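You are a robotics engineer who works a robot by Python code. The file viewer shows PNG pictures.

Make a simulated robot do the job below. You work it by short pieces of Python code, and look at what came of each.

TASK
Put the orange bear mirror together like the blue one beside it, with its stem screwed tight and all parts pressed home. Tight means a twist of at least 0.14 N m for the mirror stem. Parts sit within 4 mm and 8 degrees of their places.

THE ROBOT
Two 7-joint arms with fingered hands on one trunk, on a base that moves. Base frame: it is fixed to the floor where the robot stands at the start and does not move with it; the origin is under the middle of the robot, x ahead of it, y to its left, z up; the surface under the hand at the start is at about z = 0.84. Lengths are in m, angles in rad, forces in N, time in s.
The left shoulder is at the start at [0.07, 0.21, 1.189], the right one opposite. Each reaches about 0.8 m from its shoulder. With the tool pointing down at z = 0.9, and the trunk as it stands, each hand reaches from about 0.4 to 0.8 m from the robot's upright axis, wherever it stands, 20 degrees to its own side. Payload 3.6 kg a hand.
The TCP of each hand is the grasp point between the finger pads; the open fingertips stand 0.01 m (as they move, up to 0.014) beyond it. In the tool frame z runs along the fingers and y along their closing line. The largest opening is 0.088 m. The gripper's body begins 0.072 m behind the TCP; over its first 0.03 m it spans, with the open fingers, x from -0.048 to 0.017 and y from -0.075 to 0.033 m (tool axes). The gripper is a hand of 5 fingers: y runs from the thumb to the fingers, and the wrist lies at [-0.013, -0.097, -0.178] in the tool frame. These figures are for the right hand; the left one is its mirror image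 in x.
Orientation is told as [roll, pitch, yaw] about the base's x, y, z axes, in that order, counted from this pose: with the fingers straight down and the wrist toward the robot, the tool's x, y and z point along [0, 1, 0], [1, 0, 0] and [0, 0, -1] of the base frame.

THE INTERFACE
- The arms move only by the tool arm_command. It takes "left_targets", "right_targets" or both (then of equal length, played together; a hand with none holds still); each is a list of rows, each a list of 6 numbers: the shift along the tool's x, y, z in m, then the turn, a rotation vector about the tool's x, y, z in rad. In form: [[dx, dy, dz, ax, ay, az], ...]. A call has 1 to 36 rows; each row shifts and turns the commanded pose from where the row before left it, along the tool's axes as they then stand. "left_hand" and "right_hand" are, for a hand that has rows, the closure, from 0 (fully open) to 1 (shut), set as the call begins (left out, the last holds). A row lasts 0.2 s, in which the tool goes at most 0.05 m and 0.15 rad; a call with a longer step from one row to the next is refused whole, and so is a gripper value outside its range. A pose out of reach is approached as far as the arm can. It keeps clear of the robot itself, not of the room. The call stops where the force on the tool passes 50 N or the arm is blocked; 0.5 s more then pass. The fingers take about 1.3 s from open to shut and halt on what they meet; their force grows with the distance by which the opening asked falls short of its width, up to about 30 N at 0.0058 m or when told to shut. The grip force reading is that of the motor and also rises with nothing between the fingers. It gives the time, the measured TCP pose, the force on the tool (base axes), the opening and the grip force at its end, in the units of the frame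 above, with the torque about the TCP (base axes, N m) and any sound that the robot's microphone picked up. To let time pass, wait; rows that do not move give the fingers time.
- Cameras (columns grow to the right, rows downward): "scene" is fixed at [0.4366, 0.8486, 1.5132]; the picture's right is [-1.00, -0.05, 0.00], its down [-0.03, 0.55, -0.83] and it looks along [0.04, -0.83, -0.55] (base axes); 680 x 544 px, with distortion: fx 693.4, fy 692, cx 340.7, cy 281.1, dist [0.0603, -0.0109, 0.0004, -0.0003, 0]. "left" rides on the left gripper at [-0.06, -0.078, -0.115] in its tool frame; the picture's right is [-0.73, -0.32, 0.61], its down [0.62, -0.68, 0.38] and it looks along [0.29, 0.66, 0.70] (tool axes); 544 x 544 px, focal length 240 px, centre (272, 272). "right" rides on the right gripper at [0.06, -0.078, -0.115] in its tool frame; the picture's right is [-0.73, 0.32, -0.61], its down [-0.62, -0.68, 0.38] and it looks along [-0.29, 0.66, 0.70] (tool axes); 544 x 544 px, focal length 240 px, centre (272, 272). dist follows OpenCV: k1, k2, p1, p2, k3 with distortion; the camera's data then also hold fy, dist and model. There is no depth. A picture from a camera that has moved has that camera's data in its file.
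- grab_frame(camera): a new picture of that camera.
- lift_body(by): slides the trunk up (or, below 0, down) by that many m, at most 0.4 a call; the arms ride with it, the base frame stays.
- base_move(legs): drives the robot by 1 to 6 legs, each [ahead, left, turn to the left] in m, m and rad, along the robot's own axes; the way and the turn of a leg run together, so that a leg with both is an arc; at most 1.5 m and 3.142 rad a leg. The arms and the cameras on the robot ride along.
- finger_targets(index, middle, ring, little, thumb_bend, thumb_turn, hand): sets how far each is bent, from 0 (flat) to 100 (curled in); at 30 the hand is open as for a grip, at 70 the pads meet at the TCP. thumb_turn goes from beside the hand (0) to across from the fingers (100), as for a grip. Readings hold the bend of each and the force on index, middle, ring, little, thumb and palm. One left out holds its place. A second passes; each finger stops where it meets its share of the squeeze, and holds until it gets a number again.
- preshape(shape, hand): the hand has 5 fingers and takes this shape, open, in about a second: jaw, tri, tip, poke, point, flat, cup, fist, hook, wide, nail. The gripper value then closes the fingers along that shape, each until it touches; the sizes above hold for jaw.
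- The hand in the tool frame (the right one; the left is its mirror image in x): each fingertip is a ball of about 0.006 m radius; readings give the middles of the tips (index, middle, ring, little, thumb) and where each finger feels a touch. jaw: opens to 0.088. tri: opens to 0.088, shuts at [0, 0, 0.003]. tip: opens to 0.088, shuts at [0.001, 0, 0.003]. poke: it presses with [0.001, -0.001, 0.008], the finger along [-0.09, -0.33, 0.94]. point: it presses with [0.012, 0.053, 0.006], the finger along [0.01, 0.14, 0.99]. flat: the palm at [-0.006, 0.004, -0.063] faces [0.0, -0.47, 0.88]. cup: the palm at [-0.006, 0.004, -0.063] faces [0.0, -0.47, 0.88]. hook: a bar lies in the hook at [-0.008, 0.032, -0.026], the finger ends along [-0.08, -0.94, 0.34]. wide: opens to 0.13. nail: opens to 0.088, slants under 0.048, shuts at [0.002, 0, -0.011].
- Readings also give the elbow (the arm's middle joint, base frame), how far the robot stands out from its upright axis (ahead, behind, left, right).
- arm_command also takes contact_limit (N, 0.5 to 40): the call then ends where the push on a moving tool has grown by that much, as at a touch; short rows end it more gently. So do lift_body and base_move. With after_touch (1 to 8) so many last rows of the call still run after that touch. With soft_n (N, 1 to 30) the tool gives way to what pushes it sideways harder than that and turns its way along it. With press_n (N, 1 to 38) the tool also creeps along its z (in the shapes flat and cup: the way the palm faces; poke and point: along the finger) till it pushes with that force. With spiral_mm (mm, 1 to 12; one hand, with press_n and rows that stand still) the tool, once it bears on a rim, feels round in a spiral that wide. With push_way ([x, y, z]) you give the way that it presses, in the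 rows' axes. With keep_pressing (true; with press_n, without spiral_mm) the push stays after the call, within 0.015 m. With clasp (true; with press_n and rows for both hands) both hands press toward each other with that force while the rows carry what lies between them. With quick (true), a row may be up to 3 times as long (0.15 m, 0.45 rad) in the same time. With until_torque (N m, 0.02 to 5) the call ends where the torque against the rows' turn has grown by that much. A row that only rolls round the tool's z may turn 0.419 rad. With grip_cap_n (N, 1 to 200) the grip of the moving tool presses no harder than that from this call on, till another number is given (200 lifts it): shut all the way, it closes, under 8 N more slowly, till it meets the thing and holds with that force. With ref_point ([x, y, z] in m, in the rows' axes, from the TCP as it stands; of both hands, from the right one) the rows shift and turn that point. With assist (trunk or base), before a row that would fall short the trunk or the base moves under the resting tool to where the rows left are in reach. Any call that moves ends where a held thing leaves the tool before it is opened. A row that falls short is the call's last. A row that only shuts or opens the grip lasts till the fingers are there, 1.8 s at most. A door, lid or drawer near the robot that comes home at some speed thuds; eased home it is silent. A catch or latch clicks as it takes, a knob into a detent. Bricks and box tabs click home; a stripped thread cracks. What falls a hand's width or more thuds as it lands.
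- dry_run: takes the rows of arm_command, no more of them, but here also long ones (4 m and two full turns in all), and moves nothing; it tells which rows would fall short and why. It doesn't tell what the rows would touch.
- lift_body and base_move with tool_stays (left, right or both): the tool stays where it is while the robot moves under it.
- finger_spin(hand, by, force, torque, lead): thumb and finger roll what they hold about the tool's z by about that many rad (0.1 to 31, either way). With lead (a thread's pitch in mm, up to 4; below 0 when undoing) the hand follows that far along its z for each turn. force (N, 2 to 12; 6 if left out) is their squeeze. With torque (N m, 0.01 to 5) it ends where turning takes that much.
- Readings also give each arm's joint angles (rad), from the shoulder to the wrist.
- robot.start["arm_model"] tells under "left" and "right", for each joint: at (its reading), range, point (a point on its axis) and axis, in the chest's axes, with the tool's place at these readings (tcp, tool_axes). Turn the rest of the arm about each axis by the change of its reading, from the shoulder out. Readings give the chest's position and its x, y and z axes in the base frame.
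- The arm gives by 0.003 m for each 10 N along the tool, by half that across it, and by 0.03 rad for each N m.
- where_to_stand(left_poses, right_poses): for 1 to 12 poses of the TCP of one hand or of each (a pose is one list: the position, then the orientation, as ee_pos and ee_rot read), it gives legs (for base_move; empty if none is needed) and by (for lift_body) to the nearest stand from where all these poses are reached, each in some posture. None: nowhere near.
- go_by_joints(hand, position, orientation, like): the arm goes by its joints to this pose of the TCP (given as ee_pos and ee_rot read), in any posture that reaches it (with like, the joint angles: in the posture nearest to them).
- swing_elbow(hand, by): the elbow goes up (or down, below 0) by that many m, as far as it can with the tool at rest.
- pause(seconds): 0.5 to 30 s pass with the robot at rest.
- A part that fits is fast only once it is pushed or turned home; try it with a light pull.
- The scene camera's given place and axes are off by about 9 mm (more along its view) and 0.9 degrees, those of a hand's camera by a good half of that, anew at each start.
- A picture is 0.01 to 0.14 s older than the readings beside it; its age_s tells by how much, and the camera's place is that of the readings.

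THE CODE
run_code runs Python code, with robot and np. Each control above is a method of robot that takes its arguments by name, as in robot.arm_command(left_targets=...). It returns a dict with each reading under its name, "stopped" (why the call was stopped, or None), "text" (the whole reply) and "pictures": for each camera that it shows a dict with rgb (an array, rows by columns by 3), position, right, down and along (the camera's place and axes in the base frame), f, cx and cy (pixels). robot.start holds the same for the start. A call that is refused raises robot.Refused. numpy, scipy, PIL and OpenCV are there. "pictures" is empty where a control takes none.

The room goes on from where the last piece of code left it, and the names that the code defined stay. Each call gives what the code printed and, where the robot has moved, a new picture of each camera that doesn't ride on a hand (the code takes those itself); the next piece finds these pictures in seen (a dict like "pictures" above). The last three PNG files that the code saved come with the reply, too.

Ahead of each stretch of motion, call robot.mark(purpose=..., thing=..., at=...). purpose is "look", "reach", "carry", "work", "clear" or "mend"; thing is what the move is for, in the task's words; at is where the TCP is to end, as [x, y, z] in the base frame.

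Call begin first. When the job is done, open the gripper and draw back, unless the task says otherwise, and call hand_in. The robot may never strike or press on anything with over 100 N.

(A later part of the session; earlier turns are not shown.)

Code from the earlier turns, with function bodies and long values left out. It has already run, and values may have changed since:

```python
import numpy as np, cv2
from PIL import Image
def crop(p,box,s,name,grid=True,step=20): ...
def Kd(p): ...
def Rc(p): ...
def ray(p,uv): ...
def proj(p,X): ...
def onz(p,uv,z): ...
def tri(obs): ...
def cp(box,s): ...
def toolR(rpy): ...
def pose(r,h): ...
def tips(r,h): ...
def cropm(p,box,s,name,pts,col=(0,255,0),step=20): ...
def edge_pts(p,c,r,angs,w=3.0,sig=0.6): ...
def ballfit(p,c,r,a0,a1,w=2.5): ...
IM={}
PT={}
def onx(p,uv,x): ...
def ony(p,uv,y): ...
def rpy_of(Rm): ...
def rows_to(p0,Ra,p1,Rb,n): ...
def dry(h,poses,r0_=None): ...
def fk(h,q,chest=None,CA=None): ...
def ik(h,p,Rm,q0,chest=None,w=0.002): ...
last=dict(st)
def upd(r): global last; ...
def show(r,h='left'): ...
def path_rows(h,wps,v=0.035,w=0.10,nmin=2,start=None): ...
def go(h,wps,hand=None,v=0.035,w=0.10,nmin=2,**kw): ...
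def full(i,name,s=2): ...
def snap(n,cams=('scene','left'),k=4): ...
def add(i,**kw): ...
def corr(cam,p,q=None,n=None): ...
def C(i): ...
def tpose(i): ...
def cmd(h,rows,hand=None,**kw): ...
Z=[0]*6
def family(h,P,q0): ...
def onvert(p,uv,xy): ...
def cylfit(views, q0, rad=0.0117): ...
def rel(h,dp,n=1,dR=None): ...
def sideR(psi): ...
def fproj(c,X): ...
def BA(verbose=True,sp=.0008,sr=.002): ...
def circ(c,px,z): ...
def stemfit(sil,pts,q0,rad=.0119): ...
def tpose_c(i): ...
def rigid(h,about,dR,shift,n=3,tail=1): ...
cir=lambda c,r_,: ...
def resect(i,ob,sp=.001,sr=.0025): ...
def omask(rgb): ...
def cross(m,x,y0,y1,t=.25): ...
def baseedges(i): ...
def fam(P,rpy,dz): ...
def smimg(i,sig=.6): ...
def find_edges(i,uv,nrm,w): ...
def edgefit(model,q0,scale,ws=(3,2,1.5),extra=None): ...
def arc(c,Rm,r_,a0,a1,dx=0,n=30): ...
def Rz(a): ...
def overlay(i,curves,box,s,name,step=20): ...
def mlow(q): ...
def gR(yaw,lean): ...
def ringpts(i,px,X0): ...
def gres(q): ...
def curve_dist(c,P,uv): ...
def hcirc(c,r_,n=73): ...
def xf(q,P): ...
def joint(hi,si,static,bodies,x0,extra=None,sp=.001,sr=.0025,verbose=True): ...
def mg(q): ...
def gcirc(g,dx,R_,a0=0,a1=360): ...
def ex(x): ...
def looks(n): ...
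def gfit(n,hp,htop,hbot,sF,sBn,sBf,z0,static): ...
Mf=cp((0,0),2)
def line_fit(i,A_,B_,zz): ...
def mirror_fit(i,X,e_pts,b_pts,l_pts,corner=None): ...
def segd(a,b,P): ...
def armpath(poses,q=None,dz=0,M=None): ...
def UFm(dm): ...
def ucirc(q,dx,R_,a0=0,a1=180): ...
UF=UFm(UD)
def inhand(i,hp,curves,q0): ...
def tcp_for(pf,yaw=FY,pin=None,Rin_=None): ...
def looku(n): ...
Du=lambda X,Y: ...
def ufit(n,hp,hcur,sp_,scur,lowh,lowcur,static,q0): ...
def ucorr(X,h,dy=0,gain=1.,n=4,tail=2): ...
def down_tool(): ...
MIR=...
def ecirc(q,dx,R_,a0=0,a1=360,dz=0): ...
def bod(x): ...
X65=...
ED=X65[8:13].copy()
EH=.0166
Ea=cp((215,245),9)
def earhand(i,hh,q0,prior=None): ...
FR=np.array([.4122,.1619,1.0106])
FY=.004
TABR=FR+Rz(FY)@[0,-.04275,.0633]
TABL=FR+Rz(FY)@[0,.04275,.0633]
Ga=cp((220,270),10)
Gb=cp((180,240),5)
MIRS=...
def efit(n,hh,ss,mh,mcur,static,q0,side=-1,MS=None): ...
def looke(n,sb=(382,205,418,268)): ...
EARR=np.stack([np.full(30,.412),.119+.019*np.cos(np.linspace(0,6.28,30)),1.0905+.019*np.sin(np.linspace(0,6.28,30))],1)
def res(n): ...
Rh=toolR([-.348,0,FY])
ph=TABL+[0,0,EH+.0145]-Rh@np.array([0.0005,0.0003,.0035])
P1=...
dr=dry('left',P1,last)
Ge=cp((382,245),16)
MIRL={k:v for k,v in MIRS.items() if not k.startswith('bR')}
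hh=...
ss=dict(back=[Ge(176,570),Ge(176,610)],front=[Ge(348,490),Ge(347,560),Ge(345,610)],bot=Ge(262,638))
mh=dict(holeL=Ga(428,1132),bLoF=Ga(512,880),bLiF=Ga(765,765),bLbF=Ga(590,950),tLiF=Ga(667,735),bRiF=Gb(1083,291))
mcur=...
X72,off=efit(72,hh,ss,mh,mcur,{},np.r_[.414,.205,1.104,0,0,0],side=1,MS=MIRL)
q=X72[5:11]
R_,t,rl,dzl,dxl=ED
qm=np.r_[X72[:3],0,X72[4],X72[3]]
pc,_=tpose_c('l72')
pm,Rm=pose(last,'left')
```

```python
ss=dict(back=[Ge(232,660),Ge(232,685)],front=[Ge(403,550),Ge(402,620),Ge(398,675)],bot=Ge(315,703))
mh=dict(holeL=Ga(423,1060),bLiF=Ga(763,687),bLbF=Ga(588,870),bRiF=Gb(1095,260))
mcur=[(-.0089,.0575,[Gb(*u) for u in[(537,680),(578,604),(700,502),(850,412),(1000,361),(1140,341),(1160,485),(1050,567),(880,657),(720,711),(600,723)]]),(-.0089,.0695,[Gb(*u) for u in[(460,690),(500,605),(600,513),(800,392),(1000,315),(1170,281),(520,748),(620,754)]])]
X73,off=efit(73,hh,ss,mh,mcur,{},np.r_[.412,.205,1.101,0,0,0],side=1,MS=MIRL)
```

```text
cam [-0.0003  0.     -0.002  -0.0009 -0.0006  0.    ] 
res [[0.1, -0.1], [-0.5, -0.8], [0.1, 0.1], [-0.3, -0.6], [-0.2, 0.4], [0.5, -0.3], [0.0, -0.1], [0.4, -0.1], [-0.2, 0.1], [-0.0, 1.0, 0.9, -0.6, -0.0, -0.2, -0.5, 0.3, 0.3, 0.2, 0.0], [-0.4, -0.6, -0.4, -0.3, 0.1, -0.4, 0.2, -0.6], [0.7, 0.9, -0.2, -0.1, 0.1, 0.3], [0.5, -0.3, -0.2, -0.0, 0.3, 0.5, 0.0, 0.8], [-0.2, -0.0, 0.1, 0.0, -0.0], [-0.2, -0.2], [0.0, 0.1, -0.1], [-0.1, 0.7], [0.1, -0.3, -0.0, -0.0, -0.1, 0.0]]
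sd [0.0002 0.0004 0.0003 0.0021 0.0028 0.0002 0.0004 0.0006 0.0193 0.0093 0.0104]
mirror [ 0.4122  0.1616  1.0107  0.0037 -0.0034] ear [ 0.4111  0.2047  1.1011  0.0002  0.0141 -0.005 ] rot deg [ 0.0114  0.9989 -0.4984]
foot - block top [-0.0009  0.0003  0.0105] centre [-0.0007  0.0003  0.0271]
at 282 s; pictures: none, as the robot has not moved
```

```python
r=cmd('left',rel('left',[.0006,-.0003,-.0008],2)+rel('left',[0,0,-.012],9)+[Z,Z],contact_limit=5)
snap(74); looke(74,(382,245,418,315))
```

```text
t 285.0 stop stopped in row 13 (left hand): the force on the tool changed by as much as was asked; the commanded pose now lies on the row's line, as far along as the tool got | left [0.4105, 0.2077, 1.0946] [-0.353, 0.003, 0.027] F [0.7, -1.0, 0.7] M [0.0, -0.01, 0.02] gap 0.0048 grip 11.8 ff [6.6, 6.1, 0.1, 0.1, 12.2, 0.0]
    ['left_mean force: [1.27, -0.21, 6.11]', 'left_touch: [[-0.0068, 0.0062, 0.0033], [0.0068, 0.0064, 0.0032], -, -, [-0.0006, -0.0053, 0.0029]]', 'right_mean force: [-0.98, -0.02, 0.03]', "left joints allow a turn about the tool's z of: [2.094, -1.745]", 'heard: snap', "stopped in row 13 (left hand): the force on the tool changed by as much as was asked; the commanded pose now lies on the row's line, as far along as the tool got"]
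at 285 s; pictures: scene, a.png, c.png, b.png
```

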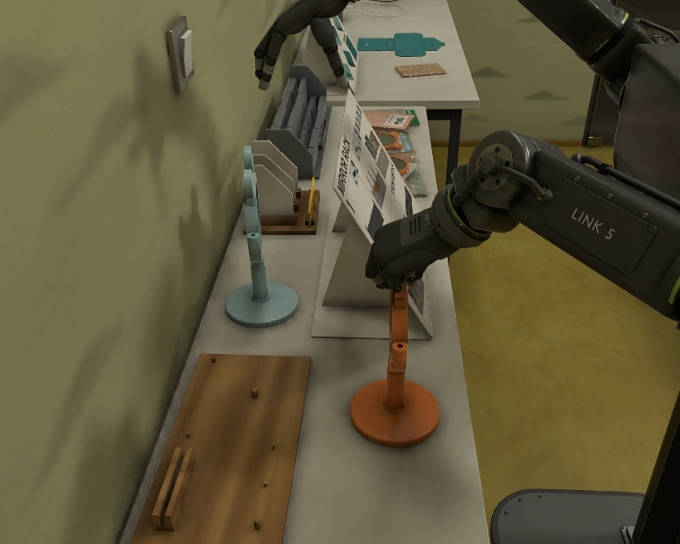

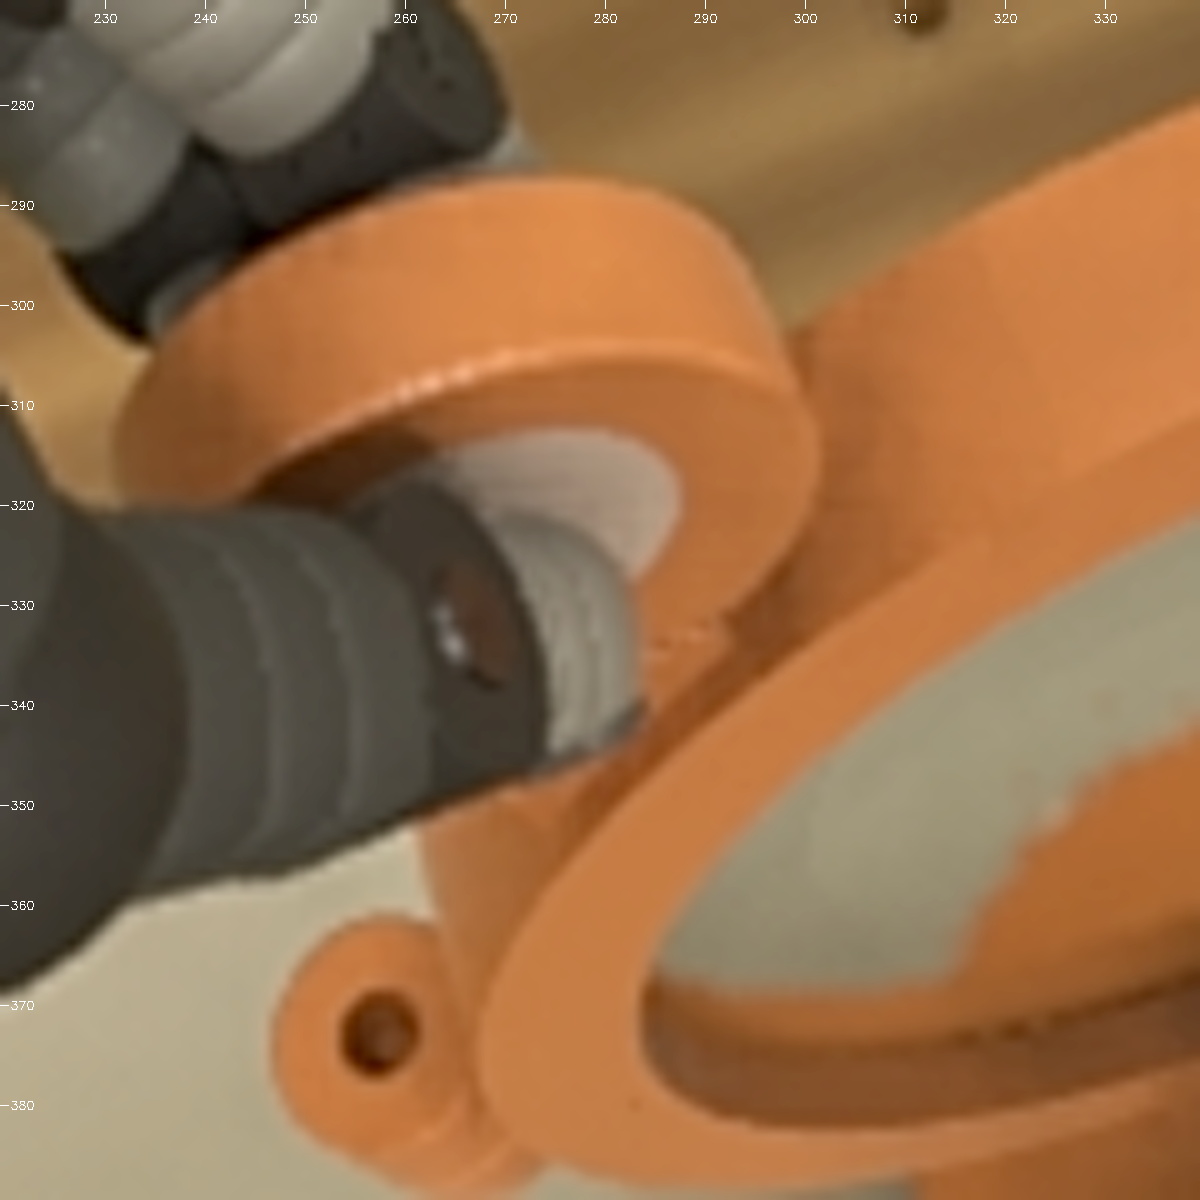

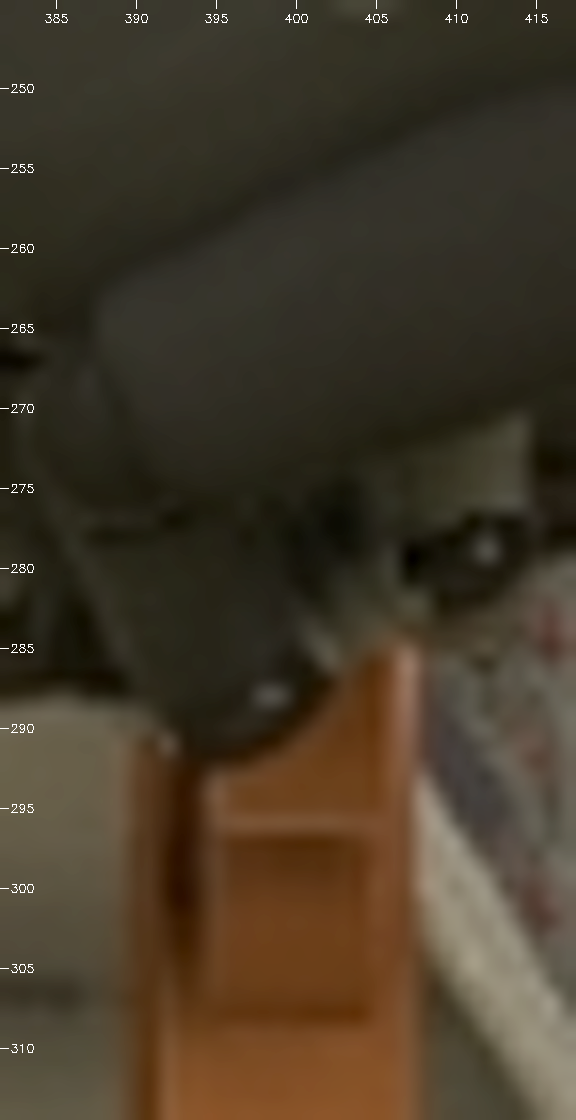

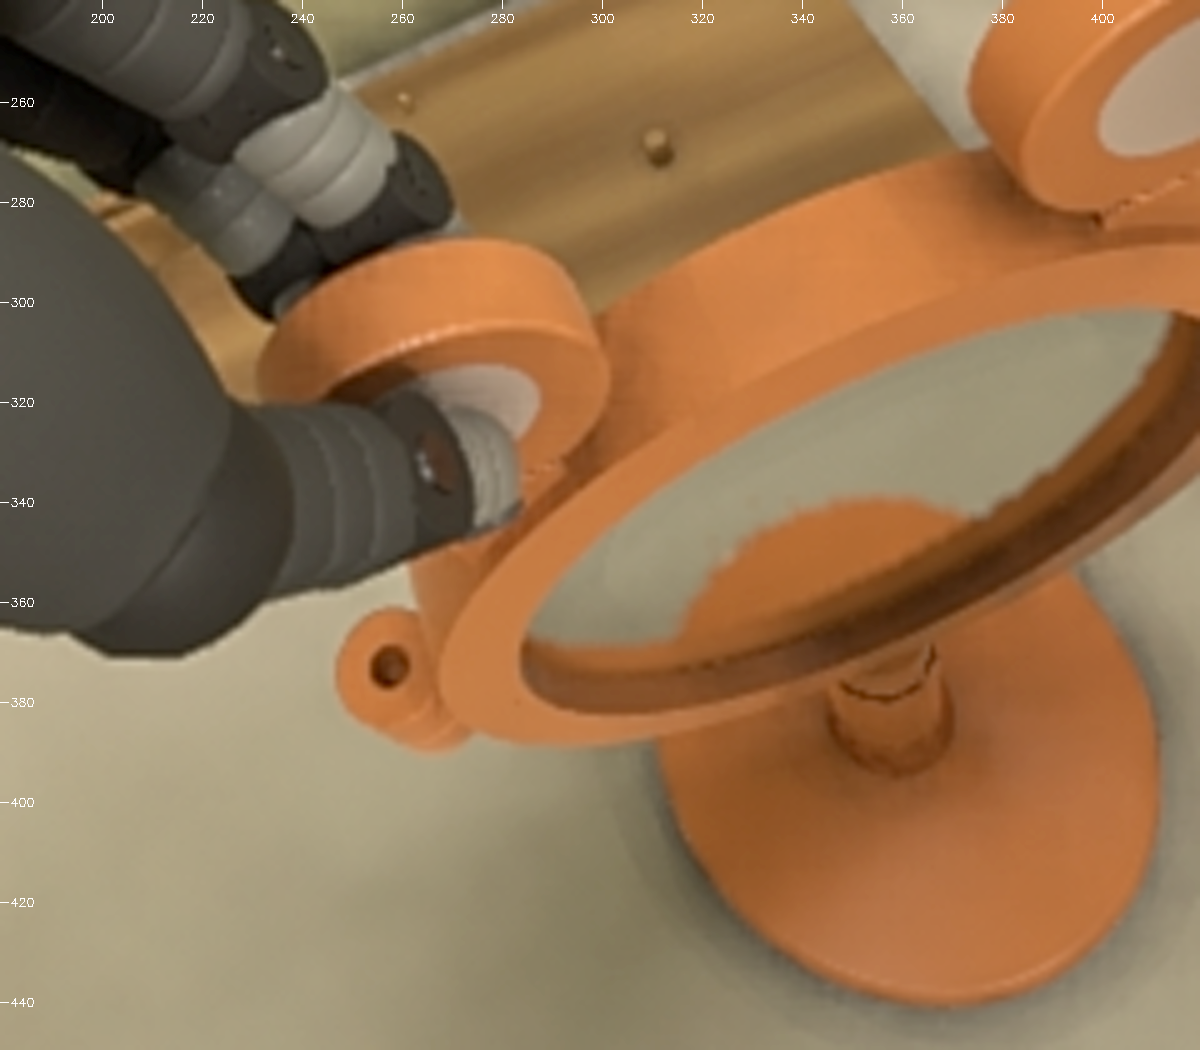

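```python
robot.mark(purpose="clear", thing="orange bear mirror", at=[0.39,0.235,1.21])
r=cmd('left',[Z]*3+rel('left',[0,0.002,0.014],2),hand=0.5)
W=[[.409,.214,1.145,-.33,0,.02],[.39,.235,1.21,-.2,0,0]]
dr=dry('left',W,last); print(dr['text'].split('\n')[0])
r=go('left',[(e[:3],toolR(e[3:])) for e in W],hand=0.0,v=0.025)
snap(75,cams=('scene','left','right'))
crop(IM['l75'][1],(0,0,544,544),2,'a.png',step=40)
crop(IM['s75'][1],(215,125,455,455),4,'b.png',step=20)
crop(IM['r75'][1],(0,0,544,544),2,'c.png',step=40);None
```

```text
t 287.8 stop None | left [0.4114, 0.2087, 1.1078] [-0.353, 0.005, 0.027] F [0.7, -0.5, -0.4] M [0.0, -0.04, 0.02] gap 0.0448 grip 0.1 ff [0.1, 0.1, 0.0, 0.0, 0.0, 0.0]
    ["left joints allow a turn about the tool's z of: [2.094, -1.745]"]
every row is in reach
t 289.8 stop None | left [0.3891, 0.2374, 1.2089] [-0.202, -0.002, 0.004] F [0.3, -0.3, 0.0] M [0.02, -0.01, 0.0] gap 0.087 grip 0.0 ff [0.0, 0.0, 0.1, 0.0, 0.0, 0.1]
    ["left joints allow a turn about the tool's z of: [1.571, -1.047]"]
at 290 s; pictures: scene, a.png, b.png, c.png
```

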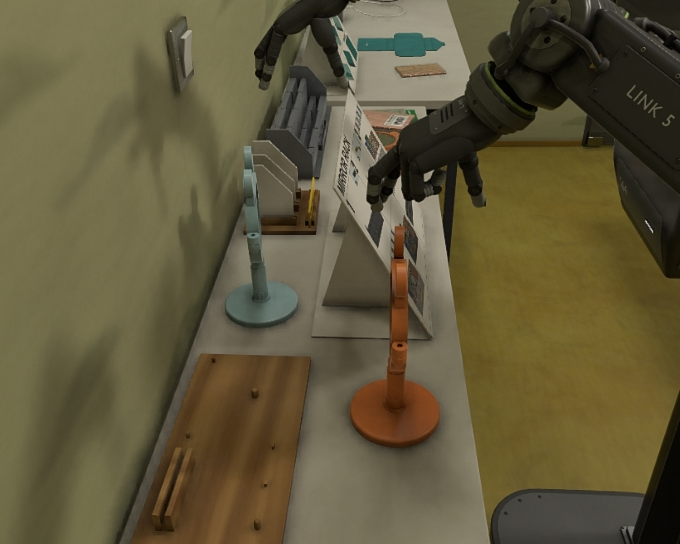

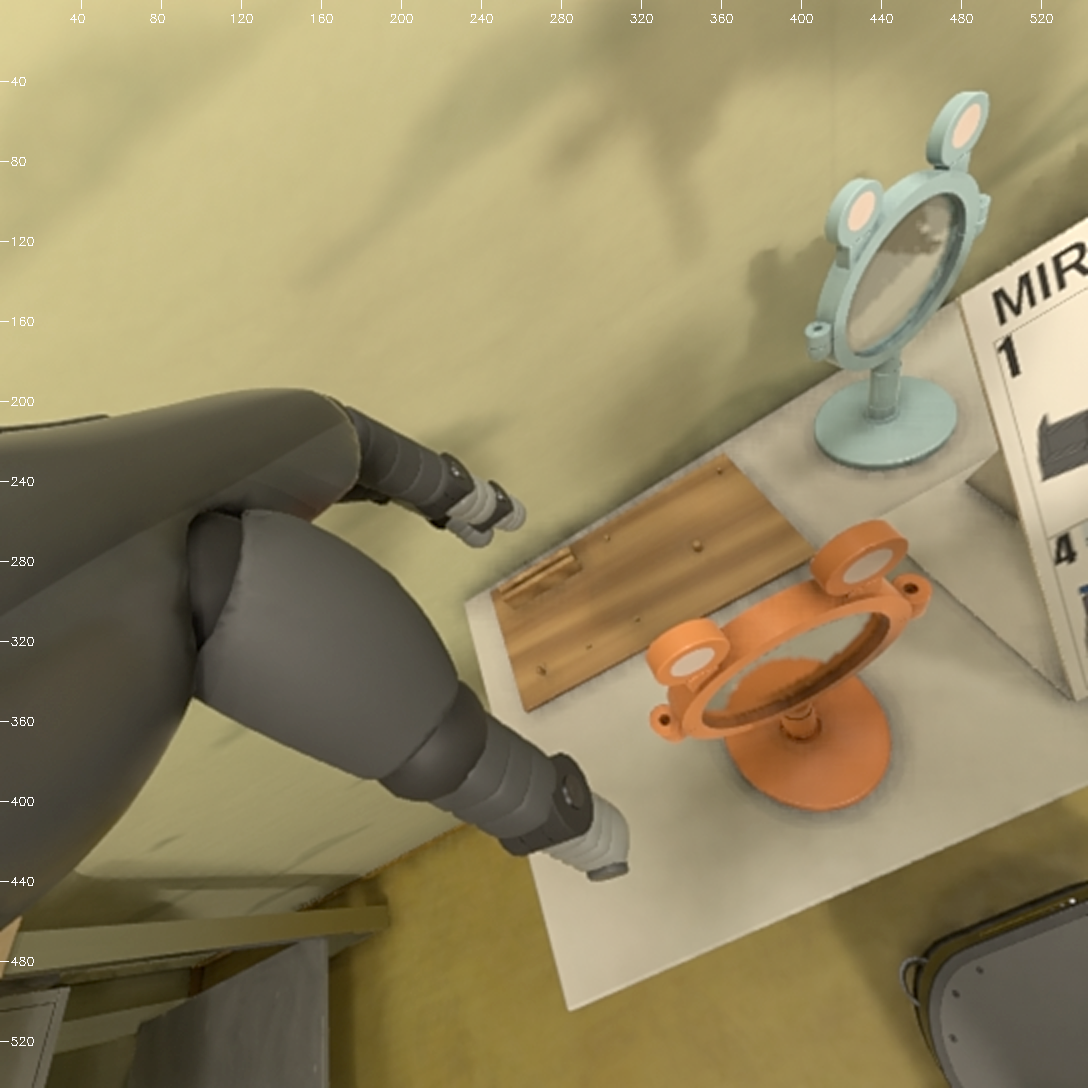

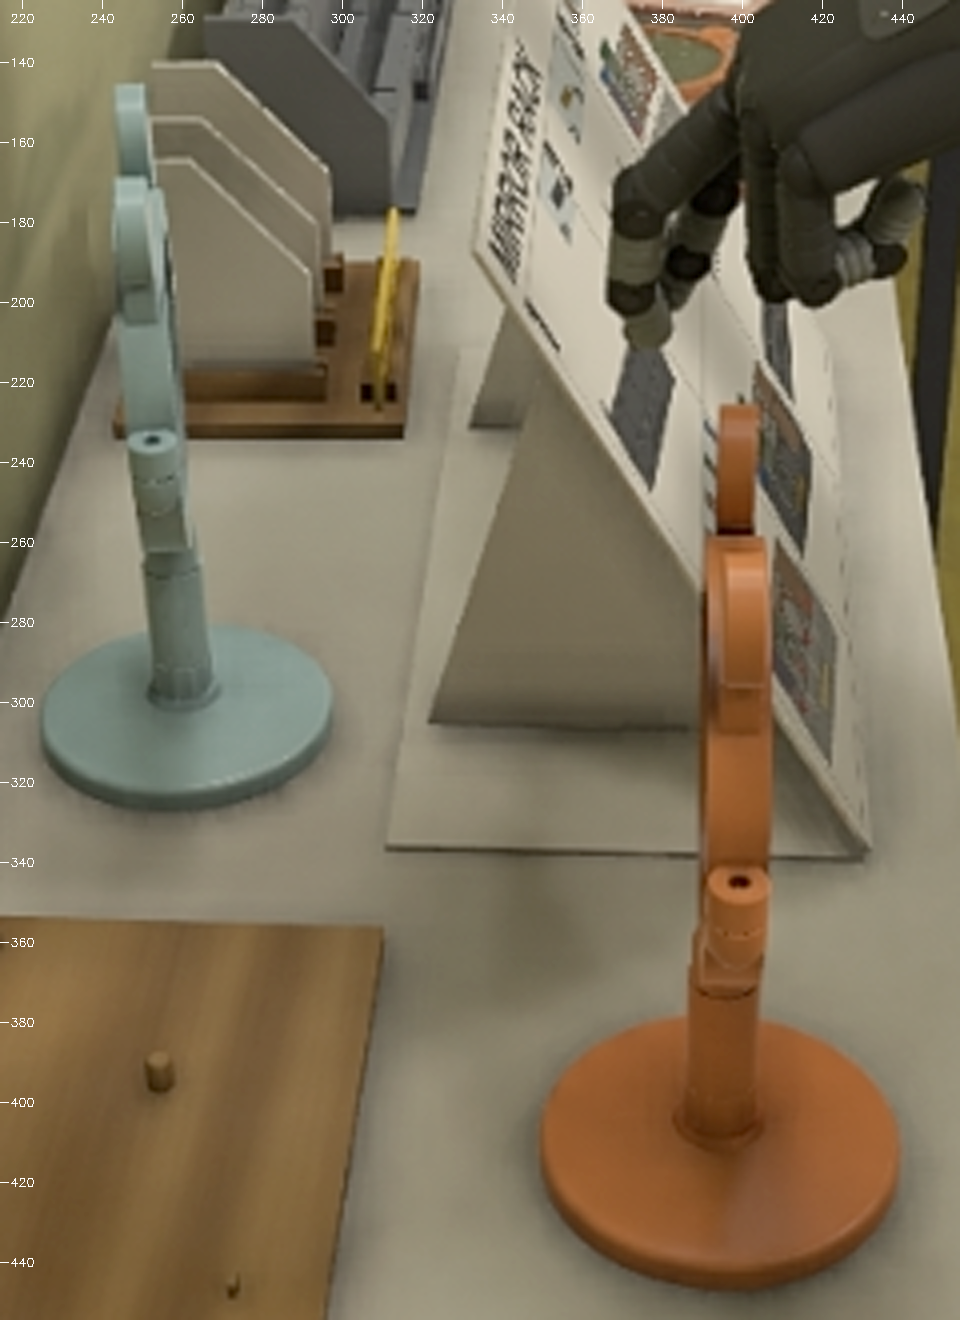

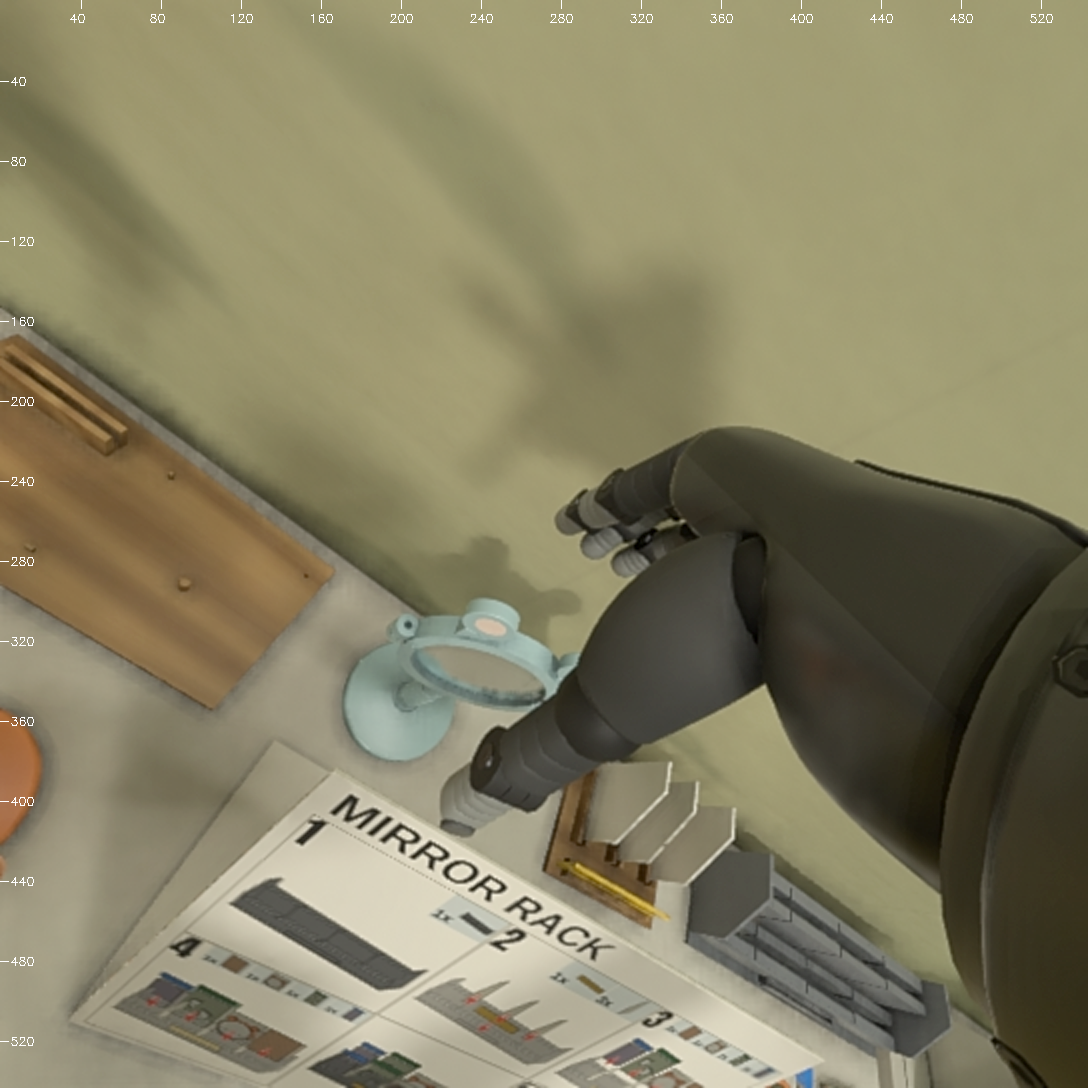

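```python
qm=np.r_[FR,0,0,FY]; R_,t,rl,dzl,dxl=ED
PT['mhL']=xf(qm,UF['holeL']);PT['mhR']=xf(qm,UF['holeR'])
resect('l75',{'mhL':Mf(664,720),'mhR':Mf(912,588),'boardFL':Mf(528,709)})
cur=[ucirc(qm,-.0089,.0575,0,360)[::2],ucirc(qm,-.0089,.0695,0,360)[::2]]
for T_ in(TABL,TABR):
    q=np.r_[T_+[0,0,EH],0,0,FY]; cur+=[ecirc(q,-t/2,R_)[::3],ecirc(q,-t/2-dxl,rl,dz=dzl)[::4]]
overlay('l75',cur,(315,250,475,415),7,'a.png')
a=IM['s0'][1]['rgb'];b=IM['s75'][1]['rgb']
Image.fromarray(np.hstack([a,b])).save('b.png')
crop(IM['l75'][1],(395,35,505,245),5,'c.png',step=20);None
```

```text
resect l75 [ 0.0007  0.0009 -0.0003 -0.0049 -0.0015  0.001 ] [ 1.  -0.3 -0.1  0.2 -1.6  0.4]
at 290 s; pictures: a.png, b.png, c.png
```

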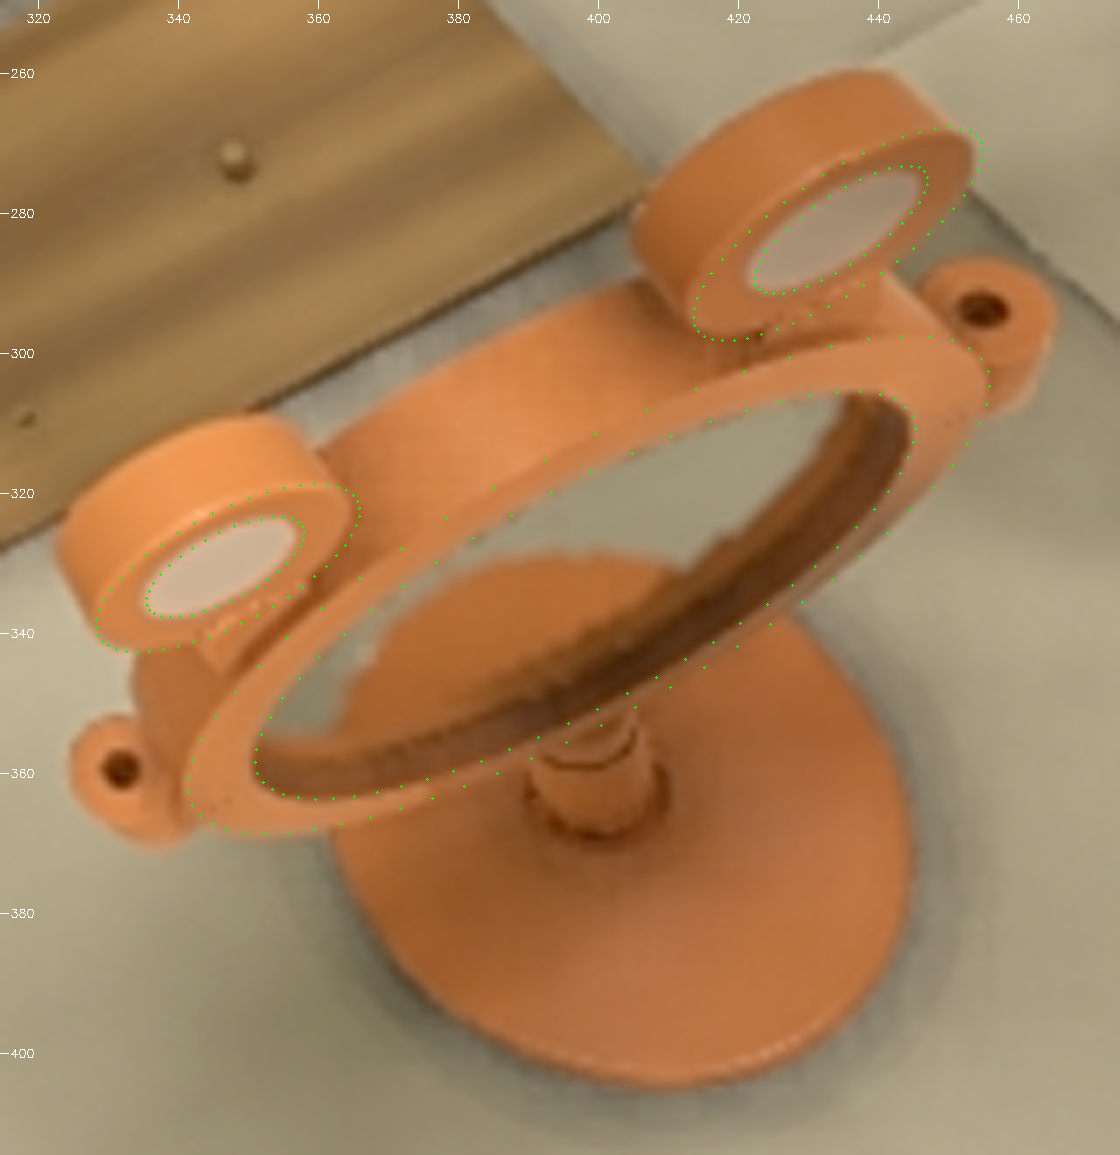

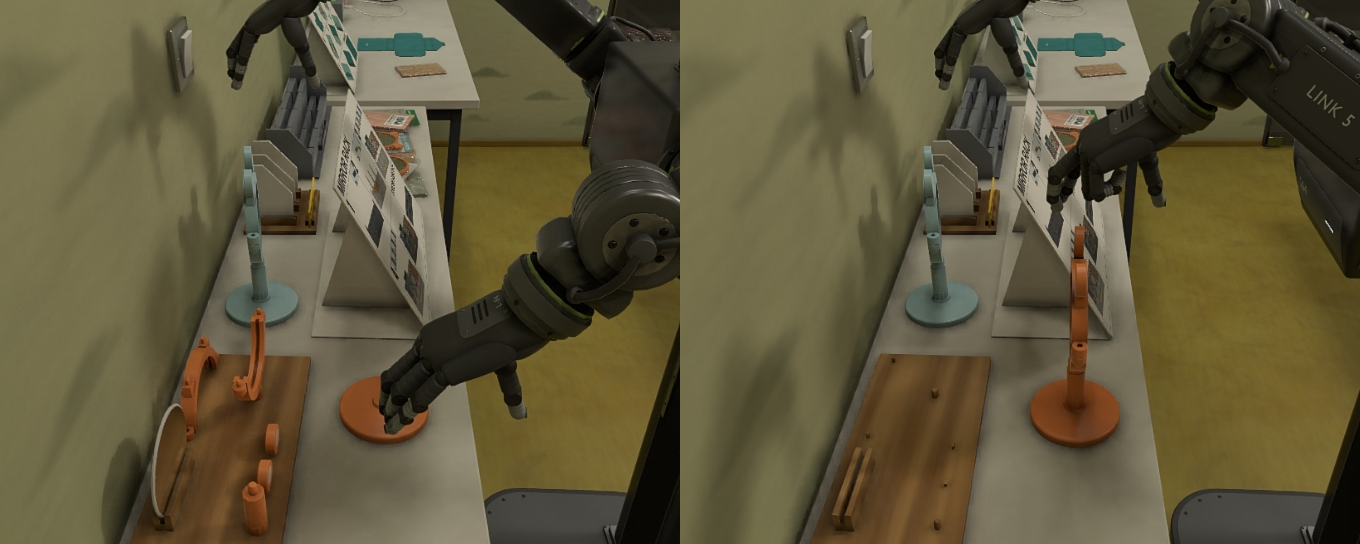

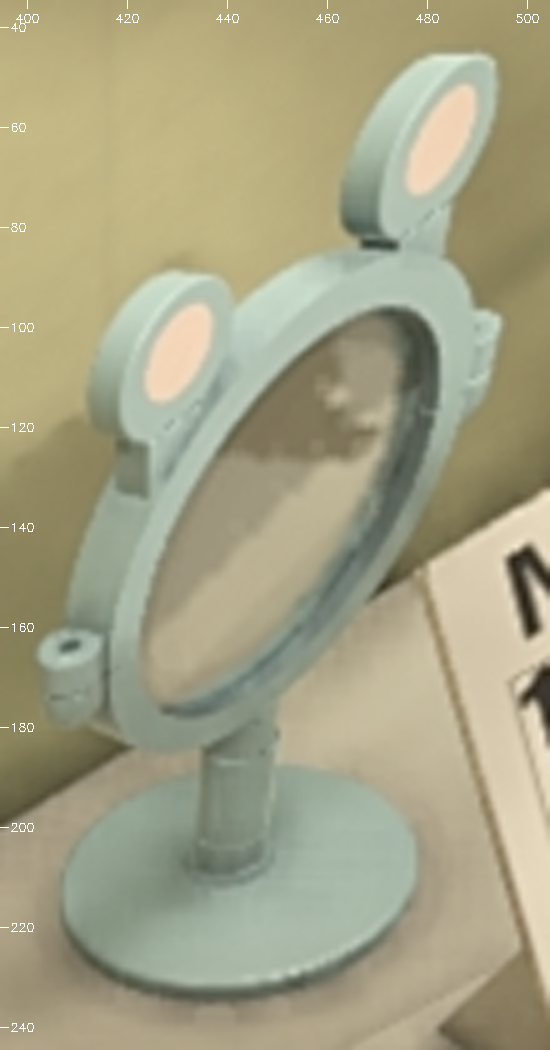

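Request:
hand_in()

```text
Handed in.
```

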